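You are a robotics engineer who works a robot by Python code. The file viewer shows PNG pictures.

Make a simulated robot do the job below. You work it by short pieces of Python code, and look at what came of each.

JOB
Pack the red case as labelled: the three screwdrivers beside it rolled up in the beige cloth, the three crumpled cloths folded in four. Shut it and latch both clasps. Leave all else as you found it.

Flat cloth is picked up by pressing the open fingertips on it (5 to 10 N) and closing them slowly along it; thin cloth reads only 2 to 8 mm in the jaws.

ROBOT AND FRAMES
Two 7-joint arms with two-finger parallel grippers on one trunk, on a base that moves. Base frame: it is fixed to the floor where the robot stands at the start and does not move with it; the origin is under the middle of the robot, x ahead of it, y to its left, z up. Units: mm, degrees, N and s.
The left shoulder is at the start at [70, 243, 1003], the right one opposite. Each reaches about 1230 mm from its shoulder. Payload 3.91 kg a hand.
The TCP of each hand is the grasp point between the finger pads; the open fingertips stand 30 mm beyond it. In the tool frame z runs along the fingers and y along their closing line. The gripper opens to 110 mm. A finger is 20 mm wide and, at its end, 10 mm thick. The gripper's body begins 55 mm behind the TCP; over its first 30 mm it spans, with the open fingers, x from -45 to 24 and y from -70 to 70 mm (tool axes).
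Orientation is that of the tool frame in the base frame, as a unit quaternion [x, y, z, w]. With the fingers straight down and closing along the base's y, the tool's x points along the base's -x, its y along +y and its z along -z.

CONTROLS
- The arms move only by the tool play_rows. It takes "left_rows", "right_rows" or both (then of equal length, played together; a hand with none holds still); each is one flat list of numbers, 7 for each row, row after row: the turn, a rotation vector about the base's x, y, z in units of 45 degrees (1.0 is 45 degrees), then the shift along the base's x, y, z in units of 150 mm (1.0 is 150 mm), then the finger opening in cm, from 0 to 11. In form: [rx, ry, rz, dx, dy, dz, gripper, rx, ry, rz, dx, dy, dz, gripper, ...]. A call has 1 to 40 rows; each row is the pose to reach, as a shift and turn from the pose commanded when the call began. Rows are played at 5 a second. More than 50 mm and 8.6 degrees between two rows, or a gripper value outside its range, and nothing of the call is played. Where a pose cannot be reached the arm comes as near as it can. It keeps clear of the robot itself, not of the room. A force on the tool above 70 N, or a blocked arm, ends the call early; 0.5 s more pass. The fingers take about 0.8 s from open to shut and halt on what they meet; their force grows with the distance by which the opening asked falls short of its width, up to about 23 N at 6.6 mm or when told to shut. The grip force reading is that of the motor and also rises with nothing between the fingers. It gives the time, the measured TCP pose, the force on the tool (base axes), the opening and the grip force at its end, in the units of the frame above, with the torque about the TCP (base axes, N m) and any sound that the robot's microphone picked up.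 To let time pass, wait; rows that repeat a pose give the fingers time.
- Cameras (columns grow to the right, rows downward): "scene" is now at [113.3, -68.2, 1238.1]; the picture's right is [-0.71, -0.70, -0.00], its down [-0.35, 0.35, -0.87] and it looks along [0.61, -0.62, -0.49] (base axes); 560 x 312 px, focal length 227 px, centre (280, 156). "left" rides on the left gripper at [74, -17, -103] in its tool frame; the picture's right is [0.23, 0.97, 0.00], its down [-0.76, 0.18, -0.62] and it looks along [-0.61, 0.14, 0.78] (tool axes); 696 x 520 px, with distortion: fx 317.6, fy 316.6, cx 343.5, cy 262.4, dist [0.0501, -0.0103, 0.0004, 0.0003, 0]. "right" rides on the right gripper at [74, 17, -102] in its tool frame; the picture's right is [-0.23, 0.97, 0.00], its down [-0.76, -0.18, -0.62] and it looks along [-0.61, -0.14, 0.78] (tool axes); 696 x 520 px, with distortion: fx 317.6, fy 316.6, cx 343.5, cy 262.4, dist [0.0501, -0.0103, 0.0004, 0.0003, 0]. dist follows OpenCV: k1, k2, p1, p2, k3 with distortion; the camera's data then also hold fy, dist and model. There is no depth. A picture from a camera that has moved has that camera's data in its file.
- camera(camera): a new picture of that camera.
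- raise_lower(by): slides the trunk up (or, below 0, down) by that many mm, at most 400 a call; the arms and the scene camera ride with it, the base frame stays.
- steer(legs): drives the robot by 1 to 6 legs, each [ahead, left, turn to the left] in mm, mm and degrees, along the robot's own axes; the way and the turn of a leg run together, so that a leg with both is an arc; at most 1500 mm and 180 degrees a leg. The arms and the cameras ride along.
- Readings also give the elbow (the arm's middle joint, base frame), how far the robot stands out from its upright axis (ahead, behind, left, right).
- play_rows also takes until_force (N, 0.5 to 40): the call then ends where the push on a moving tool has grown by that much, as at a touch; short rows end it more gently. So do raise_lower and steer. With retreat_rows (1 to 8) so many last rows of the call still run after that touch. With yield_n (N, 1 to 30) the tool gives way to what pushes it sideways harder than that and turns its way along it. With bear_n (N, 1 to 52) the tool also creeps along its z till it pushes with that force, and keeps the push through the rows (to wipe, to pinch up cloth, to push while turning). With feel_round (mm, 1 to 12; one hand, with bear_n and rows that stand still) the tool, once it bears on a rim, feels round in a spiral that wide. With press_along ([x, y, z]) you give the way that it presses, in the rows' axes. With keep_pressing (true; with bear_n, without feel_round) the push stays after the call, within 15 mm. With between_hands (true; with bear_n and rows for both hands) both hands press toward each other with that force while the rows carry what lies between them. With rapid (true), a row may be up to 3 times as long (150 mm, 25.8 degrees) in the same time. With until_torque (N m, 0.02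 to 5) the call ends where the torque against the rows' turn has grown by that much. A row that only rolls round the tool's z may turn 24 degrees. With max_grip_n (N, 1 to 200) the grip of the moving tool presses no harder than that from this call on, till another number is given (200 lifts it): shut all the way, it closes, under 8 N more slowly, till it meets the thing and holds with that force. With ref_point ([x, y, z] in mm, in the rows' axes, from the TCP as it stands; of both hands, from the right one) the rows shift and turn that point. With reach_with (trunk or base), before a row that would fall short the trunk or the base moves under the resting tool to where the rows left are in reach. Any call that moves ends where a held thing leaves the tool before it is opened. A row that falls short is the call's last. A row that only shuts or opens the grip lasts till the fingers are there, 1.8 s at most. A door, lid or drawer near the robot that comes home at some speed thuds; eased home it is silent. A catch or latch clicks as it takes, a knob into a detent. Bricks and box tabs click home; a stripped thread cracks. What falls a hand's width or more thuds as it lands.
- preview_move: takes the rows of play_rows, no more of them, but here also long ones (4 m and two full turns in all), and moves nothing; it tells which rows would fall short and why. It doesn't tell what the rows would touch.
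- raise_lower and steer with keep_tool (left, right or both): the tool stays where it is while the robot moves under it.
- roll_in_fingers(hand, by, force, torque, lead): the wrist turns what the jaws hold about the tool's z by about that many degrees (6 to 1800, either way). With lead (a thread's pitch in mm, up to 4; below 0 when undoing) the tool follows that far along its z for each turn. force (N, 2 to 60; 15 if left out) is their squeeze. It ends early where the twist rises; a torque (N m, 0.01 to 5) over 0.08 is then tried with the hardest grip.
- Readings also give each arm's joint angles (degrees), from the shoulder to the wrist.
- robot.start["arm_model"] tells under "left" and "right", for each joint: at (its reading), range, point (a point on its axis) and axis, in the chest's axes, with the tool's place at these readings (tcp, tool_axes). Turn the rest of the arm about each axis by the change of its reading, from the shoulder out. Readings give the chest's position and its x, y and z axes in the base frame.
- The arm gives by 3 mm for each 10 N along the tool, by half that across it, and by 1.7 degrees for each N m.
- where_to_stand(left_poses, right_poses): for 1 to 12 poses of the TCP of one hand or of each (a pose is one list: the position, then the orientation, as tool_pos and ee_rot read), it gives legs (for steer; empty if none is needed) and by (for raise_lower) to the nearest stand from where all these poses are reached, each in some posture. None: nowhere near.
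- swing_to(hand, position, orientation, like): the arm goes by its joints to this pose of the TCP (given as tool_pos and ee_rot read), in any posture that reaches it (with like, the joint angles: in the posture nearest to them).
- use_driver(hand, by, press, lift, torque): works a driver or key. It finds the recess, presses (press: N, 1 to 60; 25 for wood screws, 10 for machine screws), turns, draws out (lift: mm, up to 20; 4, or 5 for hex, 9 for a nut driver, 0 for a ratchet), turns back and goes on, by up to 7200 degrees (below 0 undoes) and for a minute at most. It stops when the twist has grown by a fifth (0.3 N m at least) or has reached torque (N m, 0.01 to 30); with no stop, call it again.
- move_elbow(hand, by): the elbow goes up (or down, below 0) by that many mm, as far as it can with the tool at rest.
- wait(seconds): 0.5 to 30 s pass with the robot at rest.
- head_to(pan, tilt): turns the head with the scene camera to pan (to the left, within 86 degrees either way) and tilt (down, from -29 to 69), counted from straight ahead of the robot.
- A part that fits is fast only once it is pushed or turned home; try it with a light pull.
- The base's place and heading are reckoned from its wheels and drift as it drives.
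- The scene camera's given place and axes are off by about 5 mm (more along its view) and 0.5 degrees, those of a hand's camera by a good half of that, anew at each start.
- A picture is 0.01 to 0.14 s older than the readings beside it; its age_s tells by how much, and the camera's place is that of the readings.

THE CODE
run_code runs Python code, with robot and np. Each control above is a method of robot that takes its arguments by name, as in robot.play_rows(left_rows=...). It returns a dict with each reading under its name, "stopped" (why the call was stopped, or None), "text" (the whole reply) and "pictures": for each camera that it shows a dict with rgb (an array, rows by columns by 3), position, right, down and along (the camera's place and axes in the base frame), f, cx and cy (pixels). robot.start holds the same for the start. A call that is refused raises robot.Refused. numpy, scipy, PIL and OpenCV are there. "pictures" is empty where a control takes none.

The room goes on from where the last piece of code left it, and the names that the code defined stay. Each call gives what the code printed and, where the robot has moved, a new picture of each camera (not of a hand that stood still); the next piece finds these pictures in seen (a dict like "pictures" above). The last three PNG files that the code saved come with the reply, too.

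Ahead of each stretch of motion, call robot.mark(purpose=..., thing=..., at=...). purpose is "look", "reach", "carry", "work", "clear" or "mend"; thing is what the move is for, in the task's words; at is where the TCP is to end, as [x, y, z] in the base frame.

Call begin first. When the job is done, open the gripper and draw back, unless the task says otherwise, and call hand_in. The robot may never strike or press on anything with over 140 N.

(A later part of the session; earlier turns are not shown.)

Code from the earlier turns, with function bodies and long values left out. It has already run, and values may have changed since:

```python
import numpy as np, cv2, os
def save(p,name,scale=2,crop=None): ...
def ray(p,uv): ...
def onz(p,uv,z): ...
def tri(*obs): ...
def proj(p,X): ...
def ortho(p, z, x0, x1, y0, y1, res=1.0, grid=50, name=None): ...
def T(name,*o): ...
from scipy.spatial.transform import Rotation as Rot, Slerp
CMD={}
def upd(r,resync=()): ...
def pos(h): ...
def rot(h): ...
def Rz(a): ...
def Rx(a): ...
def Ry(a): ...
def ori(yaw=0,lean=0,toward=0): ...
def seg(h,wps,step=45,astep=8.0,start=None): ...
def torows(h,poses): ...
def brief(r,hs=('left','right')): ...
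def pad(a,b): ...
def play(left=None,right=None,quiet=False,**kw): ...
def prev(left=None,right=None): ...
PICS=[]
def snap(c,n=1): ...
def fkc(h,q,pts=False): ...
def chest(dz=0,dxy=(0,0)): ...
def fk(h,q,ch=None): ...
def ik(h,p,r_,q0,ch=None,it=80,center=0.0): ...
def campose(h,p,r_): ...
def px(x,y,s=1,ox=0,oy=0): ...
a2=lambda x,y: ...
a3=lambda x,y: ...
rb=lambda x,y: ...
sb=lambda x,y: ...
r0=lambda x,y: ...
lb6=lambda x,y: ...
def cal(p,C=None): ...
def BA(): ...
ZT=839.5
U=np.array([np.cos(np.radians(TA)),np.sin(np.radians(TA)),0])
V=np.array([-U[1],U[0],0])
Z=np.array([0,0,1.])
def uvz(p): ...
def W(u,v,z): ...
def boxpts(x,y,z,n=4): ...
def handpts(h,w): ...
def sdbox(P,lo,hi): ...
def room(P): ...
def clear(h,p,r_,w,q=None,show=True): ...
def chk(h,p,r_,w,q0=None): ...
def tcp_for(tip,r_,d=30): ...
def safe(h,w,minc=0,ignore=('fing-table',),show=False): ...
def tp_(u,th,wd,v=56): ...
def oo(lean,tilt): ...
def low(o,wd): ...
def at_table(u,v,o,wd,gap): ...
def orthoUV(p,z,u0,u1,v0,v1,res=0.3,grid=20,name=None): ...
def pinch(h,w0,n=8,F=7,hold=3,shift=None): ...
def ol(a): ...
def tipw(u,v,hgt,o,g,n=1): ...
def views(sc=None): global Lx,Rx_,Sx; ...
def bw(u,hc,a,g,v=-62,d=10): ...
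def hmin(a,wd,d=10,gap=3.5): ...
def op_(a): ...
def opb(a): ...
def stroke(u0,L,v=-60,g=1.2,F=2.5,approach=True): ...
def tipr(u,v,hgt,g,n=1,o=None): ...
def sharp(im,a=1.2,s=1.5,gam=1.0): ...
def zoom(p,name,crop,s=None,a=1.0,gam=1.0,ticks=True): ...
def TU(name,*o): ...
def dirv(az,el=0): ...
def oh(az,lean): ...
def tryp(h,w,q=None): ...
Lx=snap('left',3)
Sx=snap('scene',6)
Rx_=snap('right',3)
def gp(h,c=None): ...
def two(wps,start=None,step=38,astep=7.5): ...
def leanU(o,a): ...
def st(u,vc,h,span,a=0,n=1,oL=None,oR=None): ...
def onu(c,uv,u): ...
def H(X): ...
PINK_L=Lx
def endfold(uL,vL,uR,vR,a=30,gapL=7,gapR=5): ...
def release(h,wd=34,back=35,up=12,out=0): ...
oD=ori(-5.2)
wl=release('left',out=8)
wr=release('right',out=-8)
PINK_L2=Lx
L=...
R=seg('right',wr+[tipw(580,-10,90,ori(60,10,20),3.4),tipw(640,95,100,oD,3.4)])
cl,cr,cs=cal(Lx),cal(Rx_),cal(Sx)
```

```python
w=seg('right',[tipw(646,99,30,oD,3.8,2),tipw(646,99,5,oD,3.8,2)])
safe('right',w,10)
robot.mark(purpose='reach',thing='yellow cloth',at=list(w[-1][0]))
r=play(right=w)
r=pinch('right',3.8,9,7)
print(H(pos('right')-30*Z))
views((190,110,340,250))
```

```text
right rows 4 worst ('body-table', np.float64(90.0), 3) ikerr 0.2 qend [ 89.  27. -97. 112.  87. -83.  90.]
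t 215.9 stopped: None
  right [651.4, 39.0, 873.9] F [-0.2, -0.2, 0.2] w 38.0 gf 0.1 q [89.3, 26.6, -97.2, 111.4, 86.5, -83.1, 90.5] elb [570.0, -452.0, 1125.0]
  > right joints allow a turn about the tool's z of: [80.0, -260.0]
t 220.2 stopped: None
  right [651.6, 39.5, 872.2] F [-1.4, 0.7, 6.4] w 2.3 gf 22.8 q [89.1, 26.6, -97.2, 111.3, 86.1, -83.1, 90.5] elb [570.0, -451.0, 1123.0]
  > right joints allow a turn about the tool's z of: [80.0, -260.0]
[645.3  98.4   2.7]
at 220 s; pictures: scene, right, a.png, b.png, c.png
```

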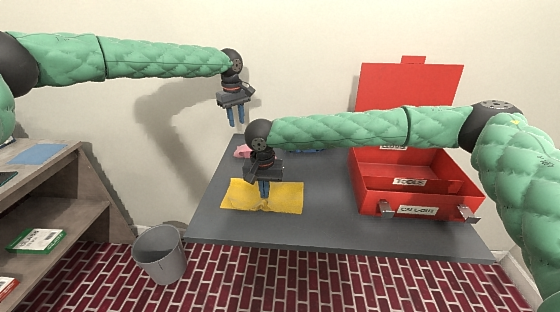

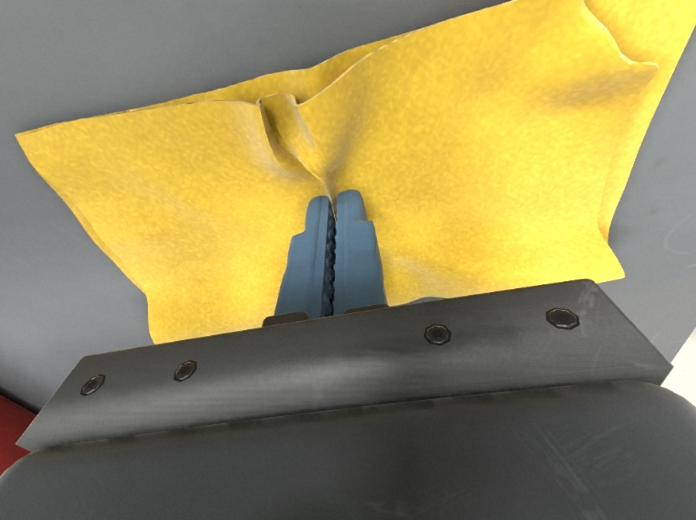

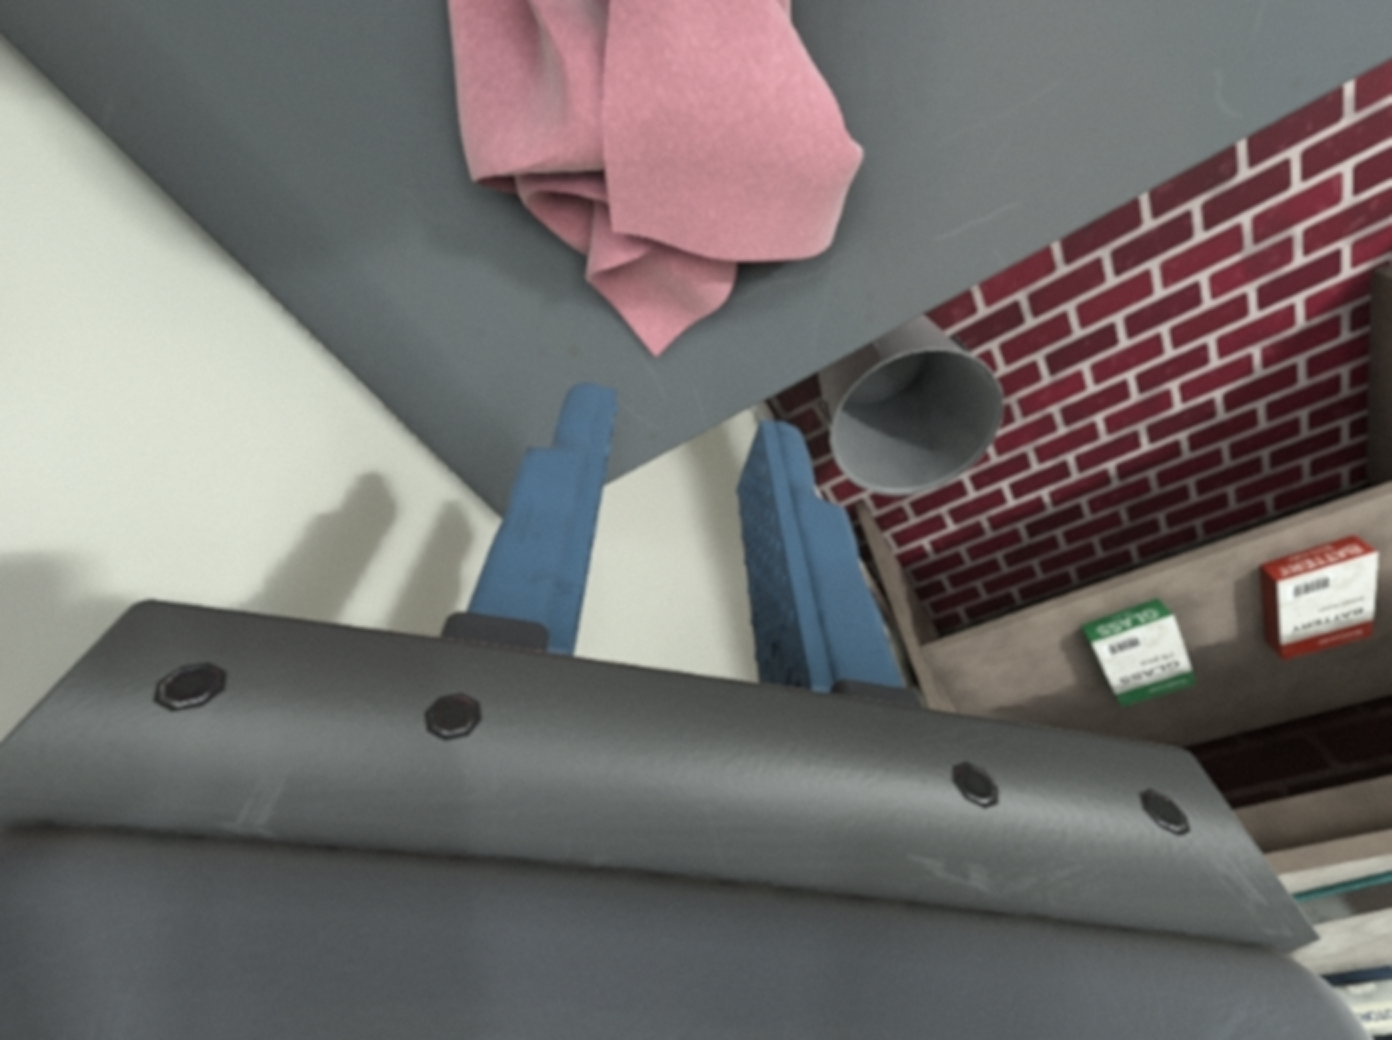

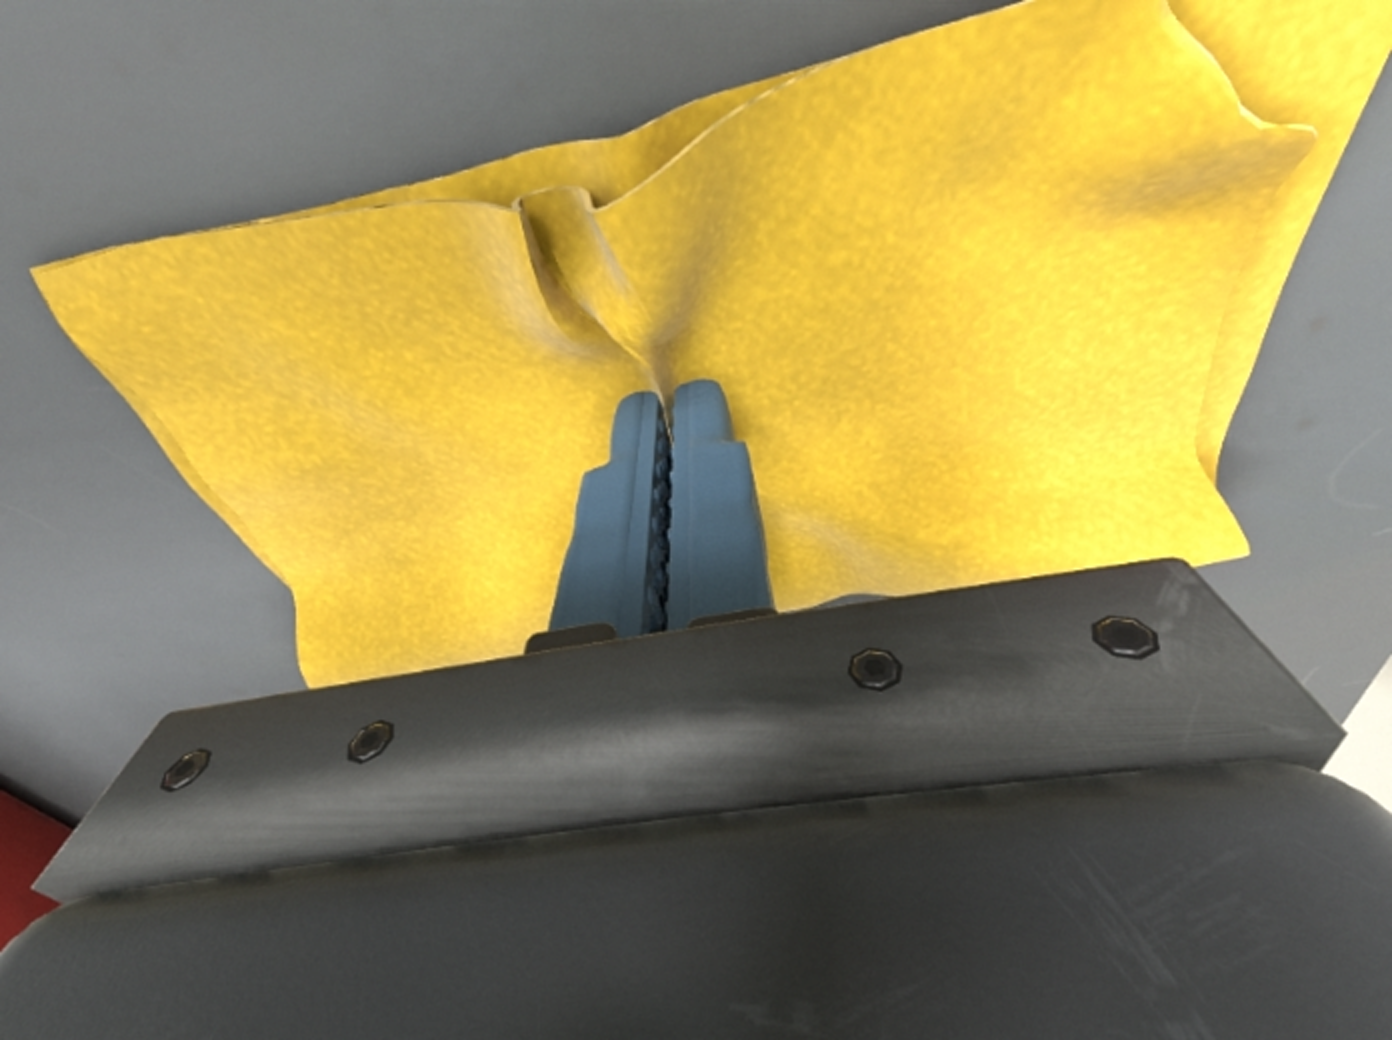

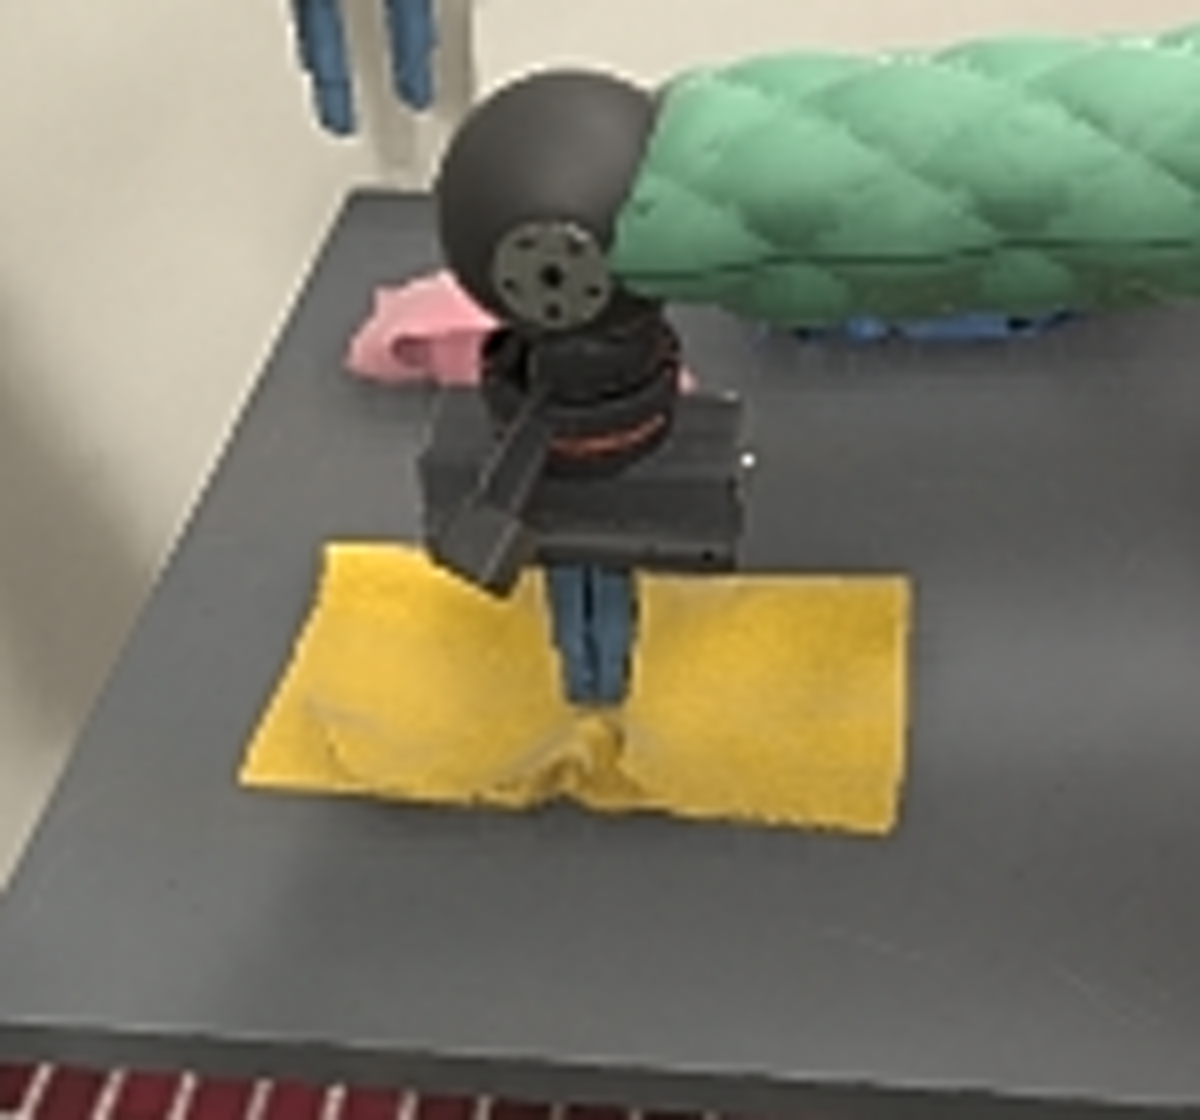

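```python
w=seg('right',[tipw(646,99,32,oD,0,3)])
robot.mark(purpose='work',thing='yellow cloth',at=list(w[-1][0]))
r=play(right=w)
views((190,110,340,250))
```

```text
t 221.1 stopped: None
  right [652.3, 40.2, 899.5] F [-0.1, 0.0, 0.2] w 2.0 gf 23.4 q [90.3, 26.8, -95.5, 111.5, 88.4, -84.5, 90.2] elb [569.0, -454.0, 1134.0]
  > right joints allow a turn about the tool's z of: [80.0, -260.0]
at 221 s; pictures: scene, right, a.png, b.png, c.png
```

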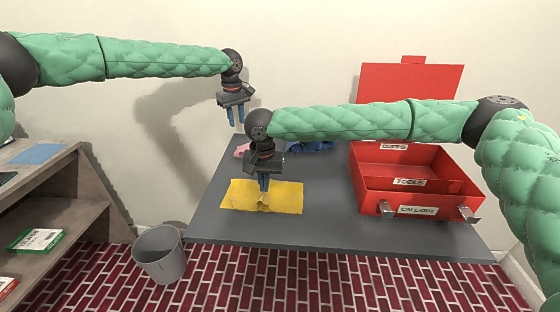

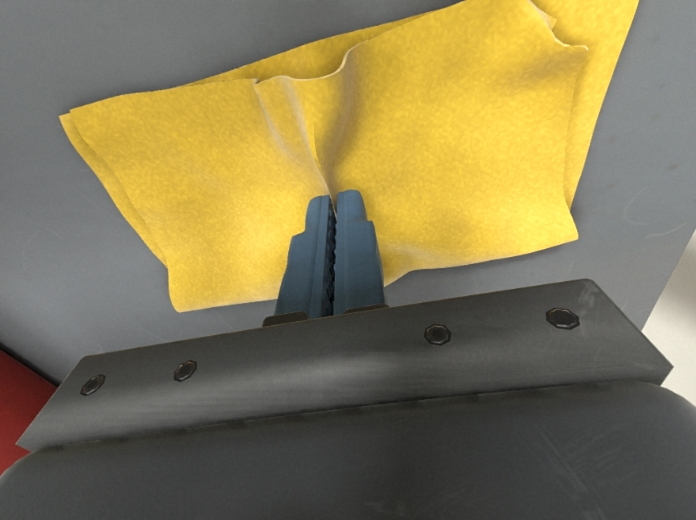

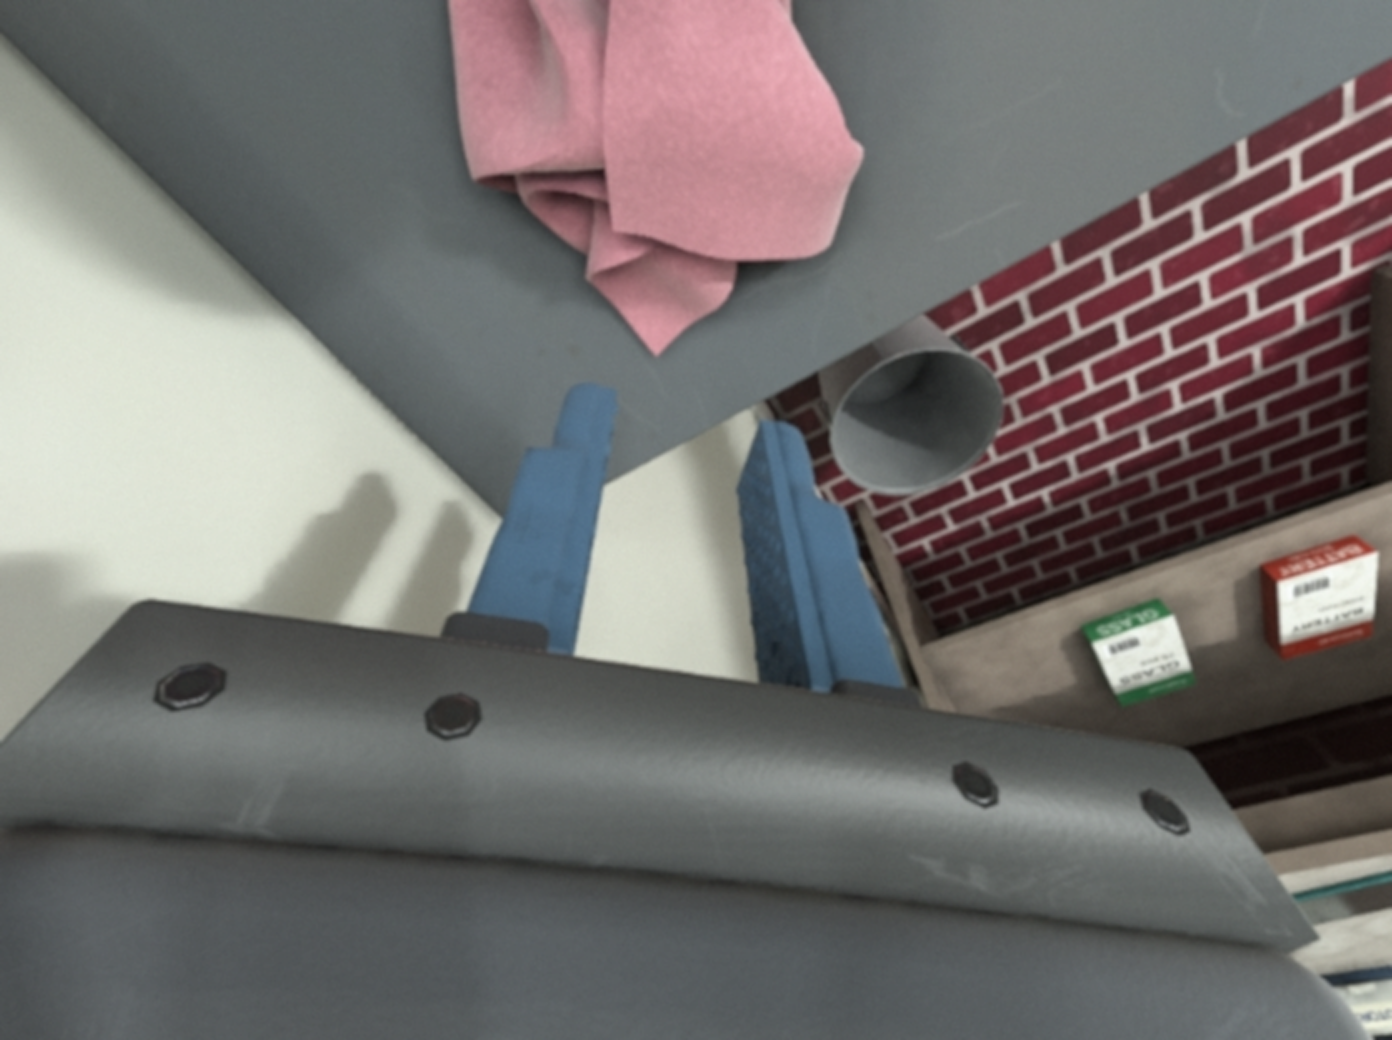

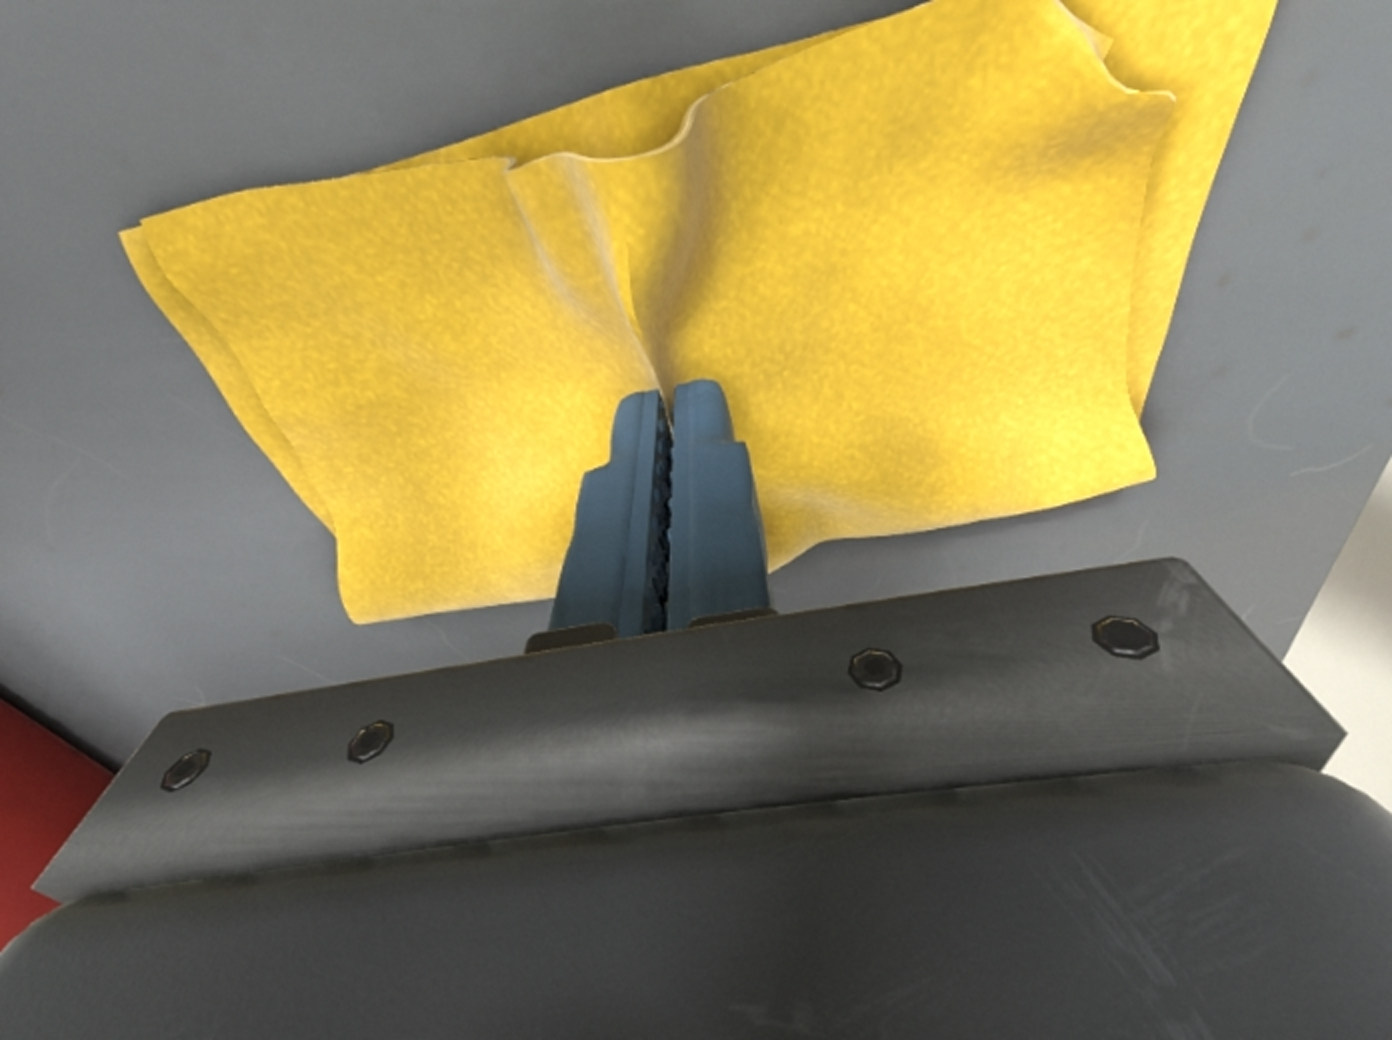

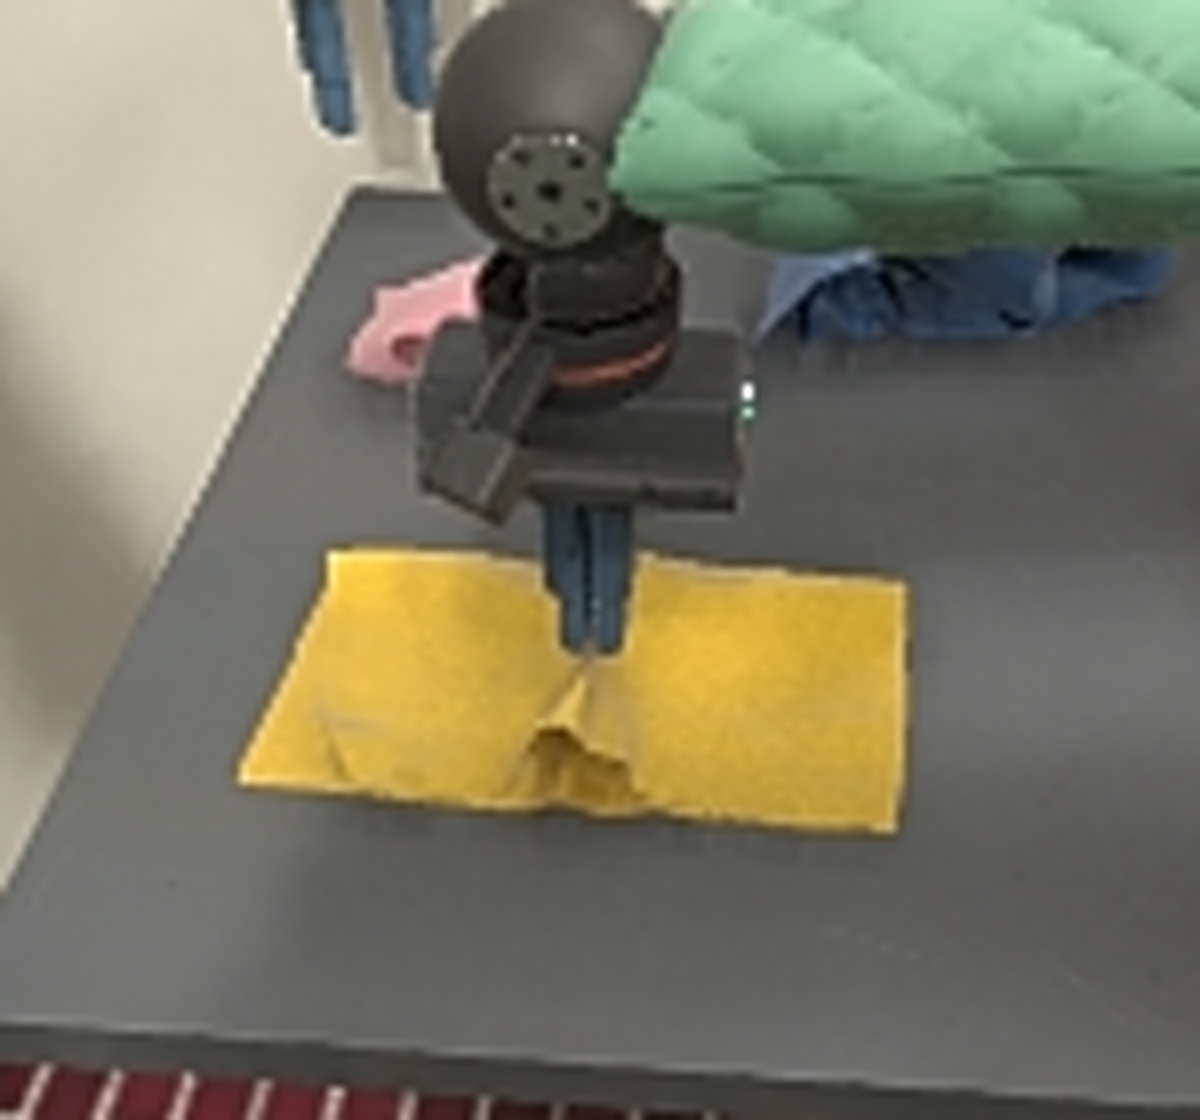

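```python
cl,cr,cs=cal(Lx),cal(Rx_),cal(Sx)
orthoUV(cr,ZT+4,560,740,-50,250,0.25,20,'a.png')
zoom(snap('right',6),'b.png',(480,0,650,130),a=1.5,gam=1.6)
zoom(snap('scene',10),'c.png',(210,175,310,220),a=1.2,gam=1.3)
```

```text
at 221 s; pictures: a.png, b.png, c.png
```

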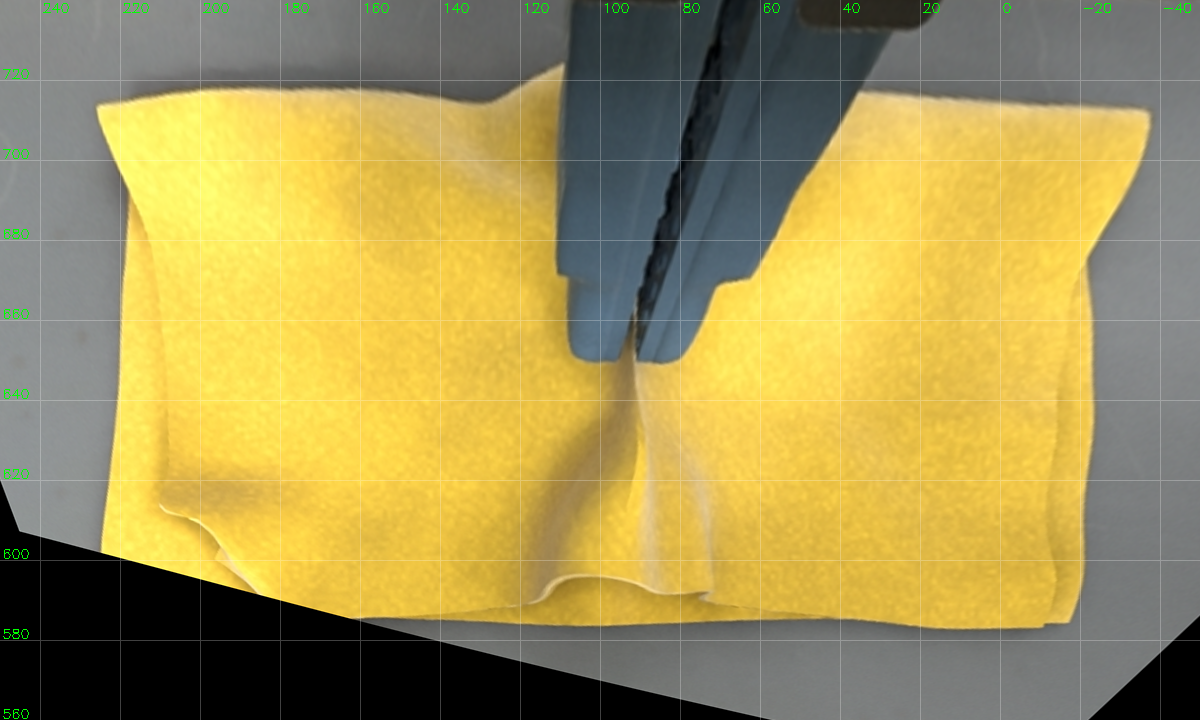

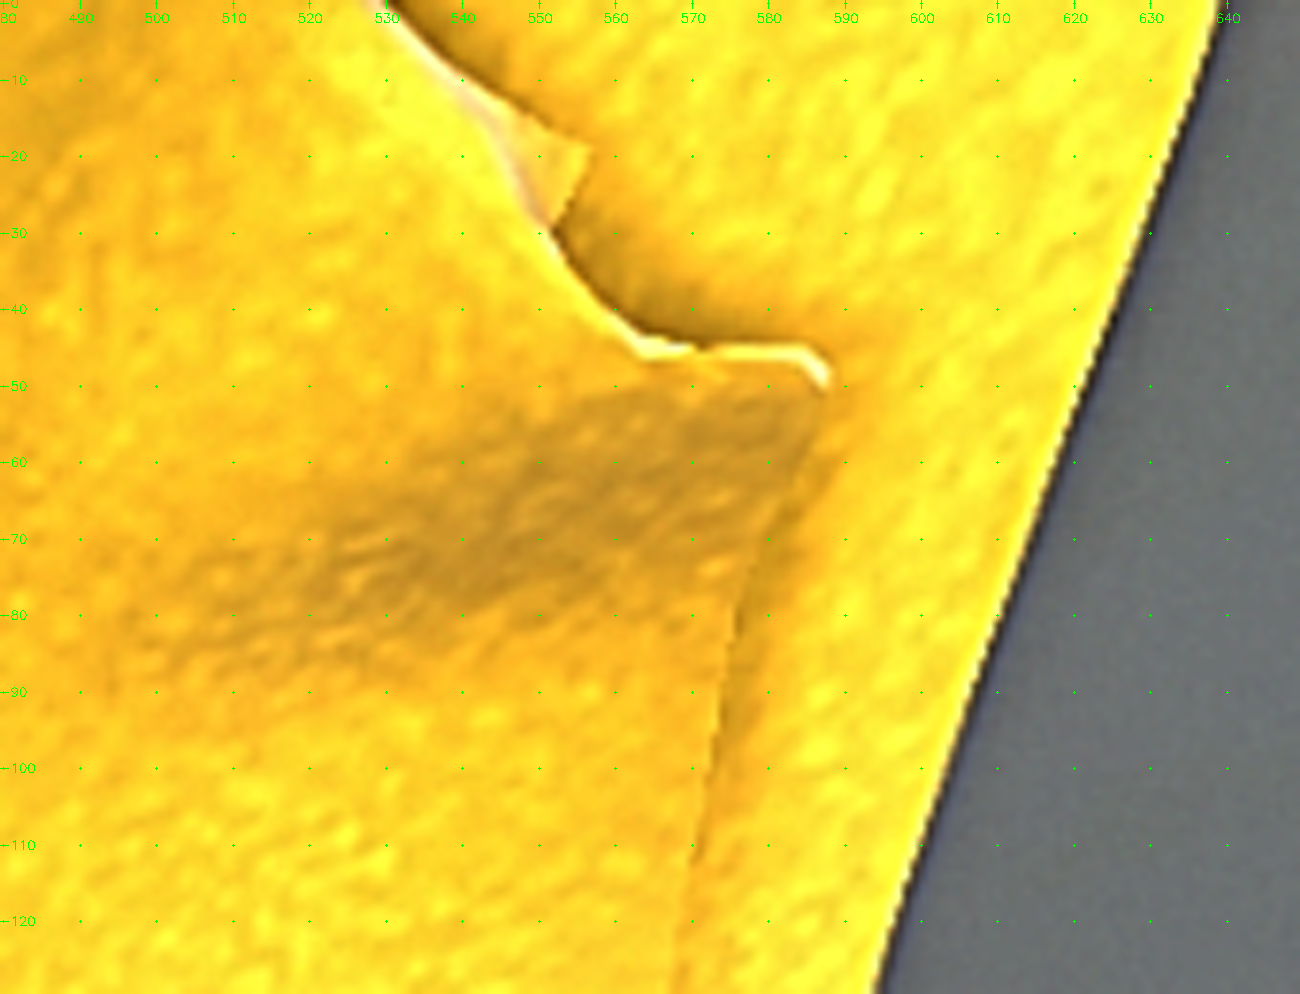

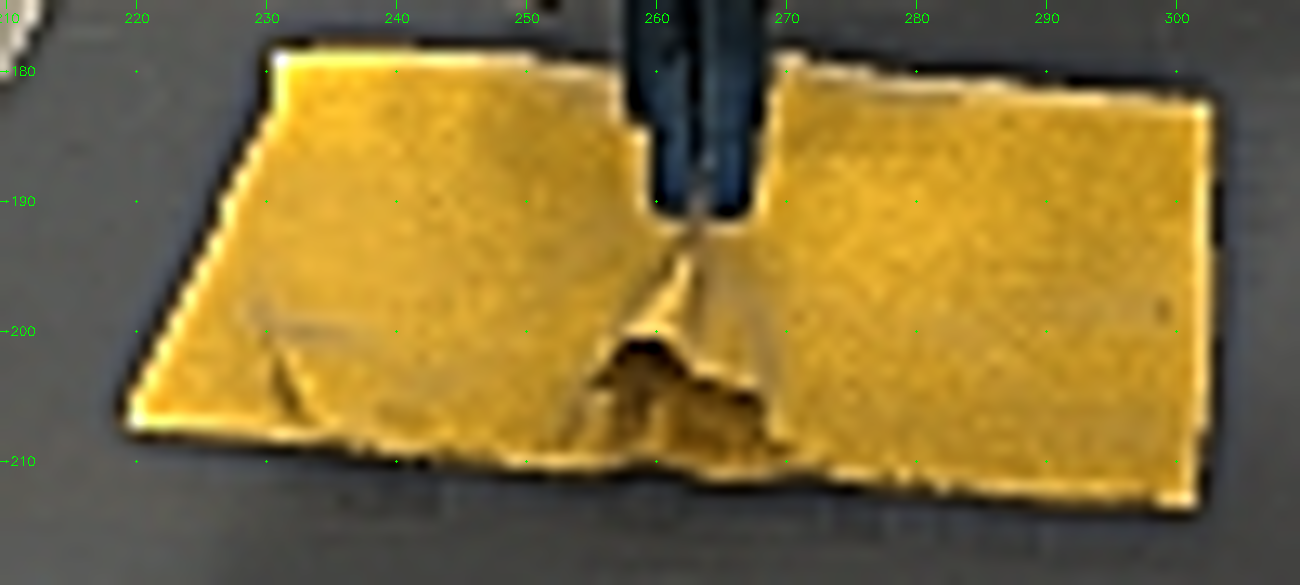

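```python
w=seg('right',[tipw(646,99,4,oD,0,3)])
robot.mark(purpose='mend',thing='yellow cloth',at=list(w[-1][0]))
r=play(right=w,quiet=True)
p,o=CMD['right']
r=play(right=[(p,o,0)]+[(p,o,4.8*(i+1)/7) for i in range(7)],bear_n=4)
w=seg('right',[tipw(646,99,30,oD,4.8,2),tipw(615,40,80,oD,3.6,2)])
r=play(right=w)
views((190,110,340,250))
cl,cr,cs=cal(Lx),cal(Rx_),cal(Sx)
orthoUV(cr,ZT+4,560,740,-50,250,0.25,20,'a.png')
```

```text
t 225.0 stopped: None
  right [652.2, 40.1, 872.4] F [-0.8, 1.2, 4.9] w 47.9 gf 0.0 q [88.9, 26.6, -97.1, 111.1, 86.4, -83.0, 90.2] elb [570.0, -451.0, 1123.0]
  > right joints allow a turn about the tool's z of: [80.0, -260.0]
t 226.3 stopped: None
  right [616.3, -15.8, 948.8] F [-0.3, 0.1, 0.1] w 36.3 gf 0.1 q [94.0, 33.7, -93.8, 119.3, 92.2, -86.7, 90.9] elb [540.0, -511.0, 1163.0]
  > right joints allow a turn about the tool's z of: [80.0, -260.0]
at 226 s; pictures: scene, right, b.png, c.png, a.png
```

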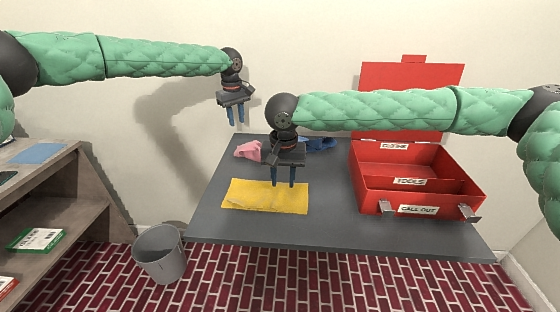

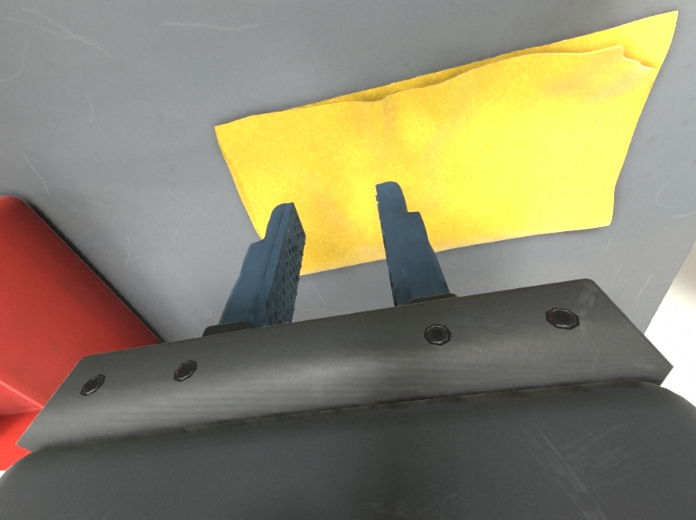

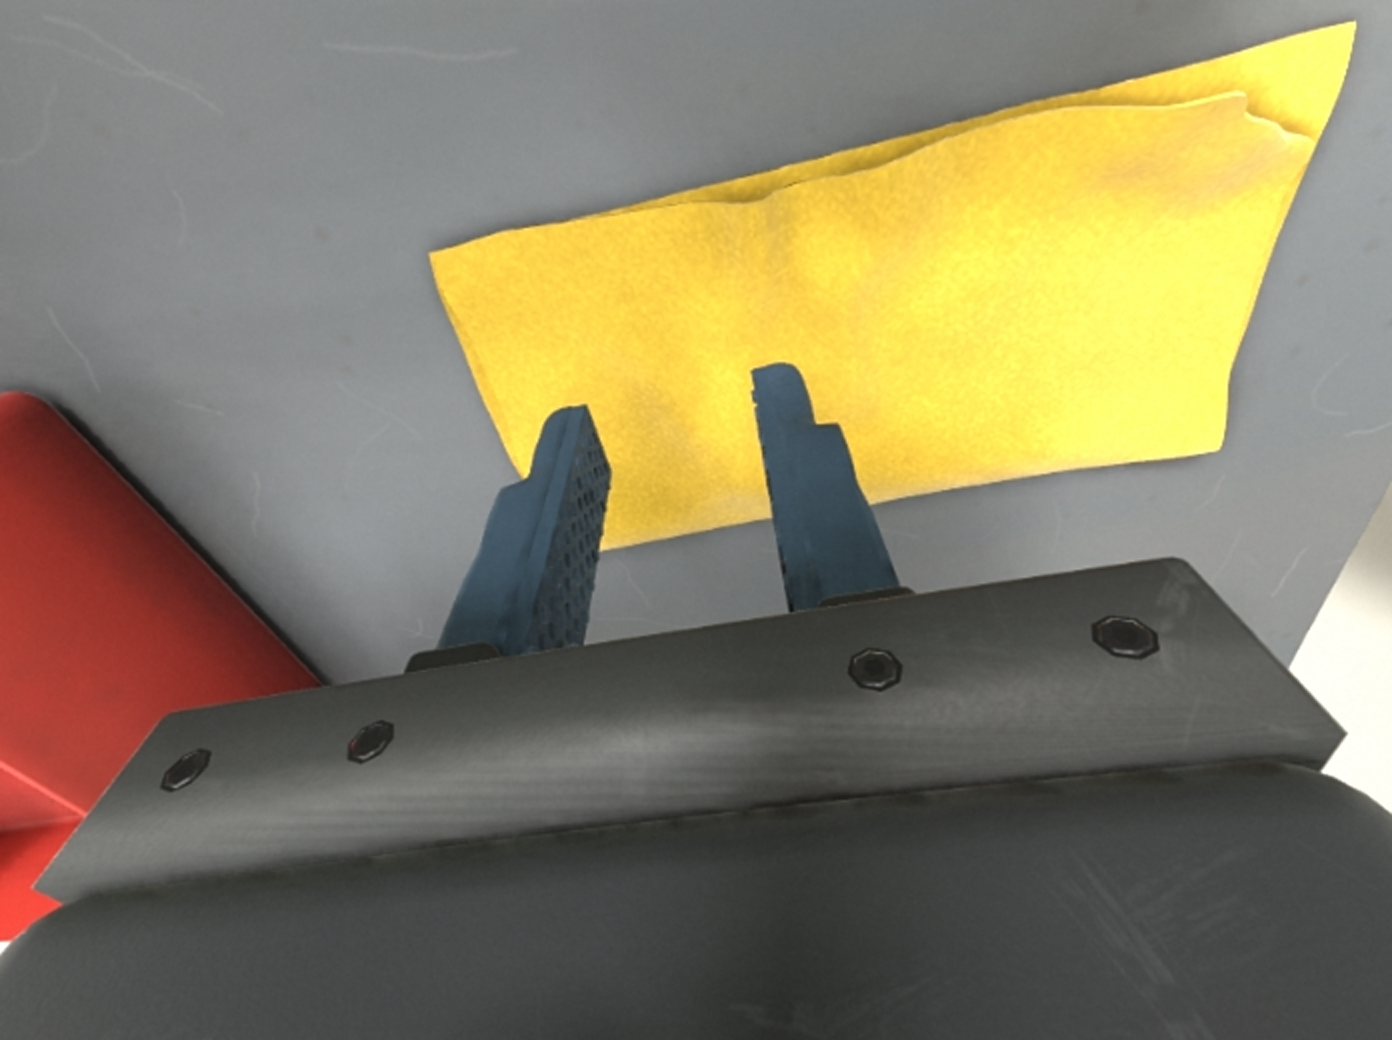

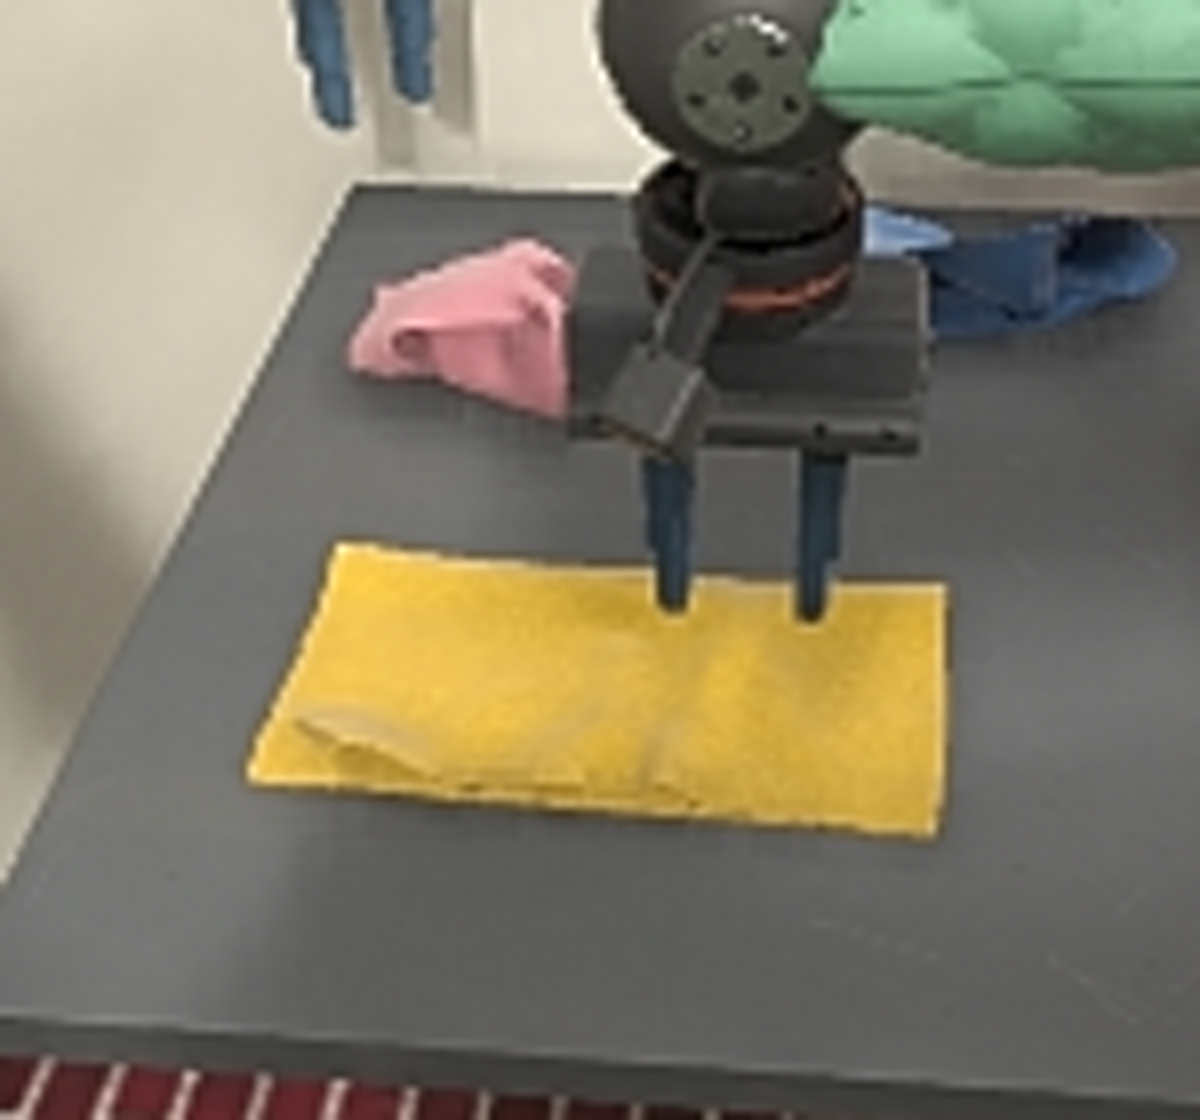

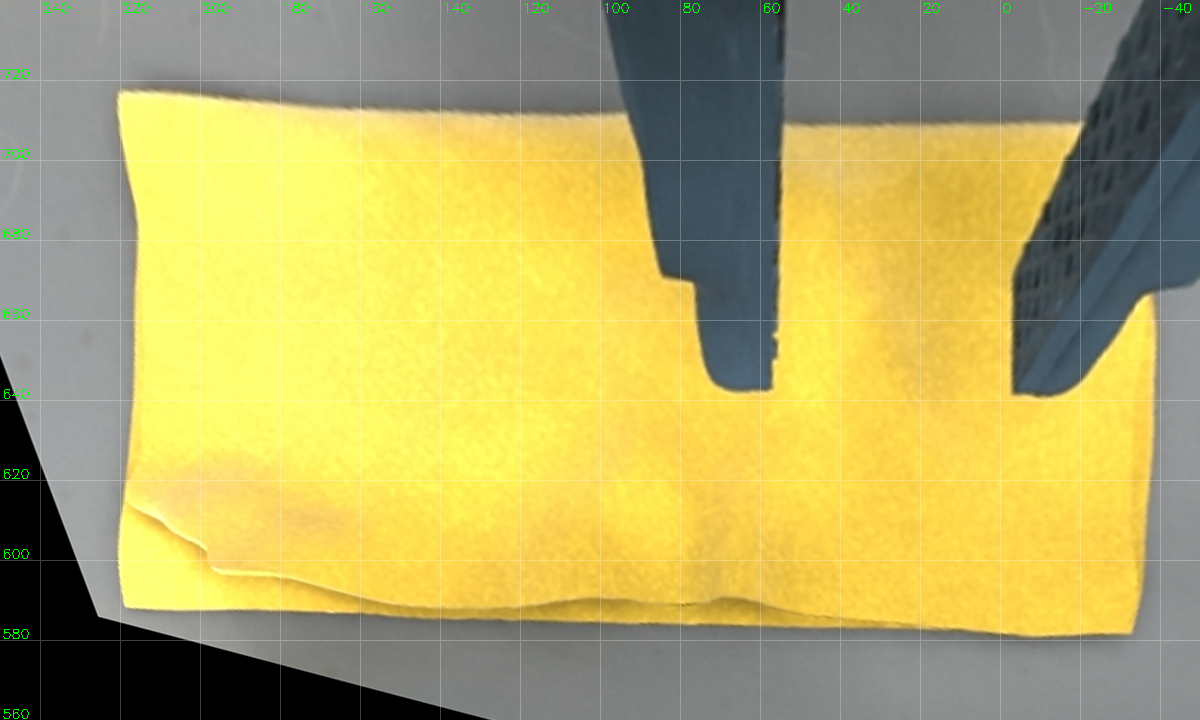

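```python
def scoop_pose(u,vin,s,sgn,base,hh,th=None):
    """inner finger's inner bottom edge at (u,vin,hh); sgn=+1: the outer finger is on the -v side"""
    th=min(7,np.degrees(np.arctan(2.5/(s+10)))) if th is None else th
    o=Rot.from_rotvec(U*np.radians(th)*sgn)*base
    y=o.apply([0,1,0]);y=y*np.sign(y@V)*sgn
    return (W(u,vin,ZT+hh)-y*s/2-o.apply([0,0,30]),o,s/10)
p,o,g=scoop_pose(598,-6,35,1,oD,3.5)
print(H(p+o.apply([0,-17.5,30])),H(p+o.apply([0,-27.5,30])),H(p+o.apply([0,17.5,30])))
w=seg('right',[(p+Z*25,o,g,2),(p,o,g,2)])
safe('right',w,10)
robot.mark(purpose='reach',thing='yellow cloth',at=list(p))
r=play(right=w)
views((250,130,340,230))
```

```text
[598.  -40.9   1.6] [598.  -50.9   1. ] [598.   -6.    3.5]
right rows 4 worst ('body-table', np.float64(84.2366135605821), 3) ikerr 0.2 qend [ 89.  42. -97. 125.  85. -81.  88.]
t 227.5 stopped: None
  right [592.7, -80.4, 871.9] F [0.5, 0.7, 2.5] w 36.3 gf 0.0 q [88.0, 42.3, -96.9, 124.9, 84.1, -80.7, 88.4] elb [494.0, -579.0, 1116.0]
  > right joints allow a turn about the tool's z of: [80.0, -260.0]
at 228 s; pictures: scene, right, a.png, b.png, c.png
```

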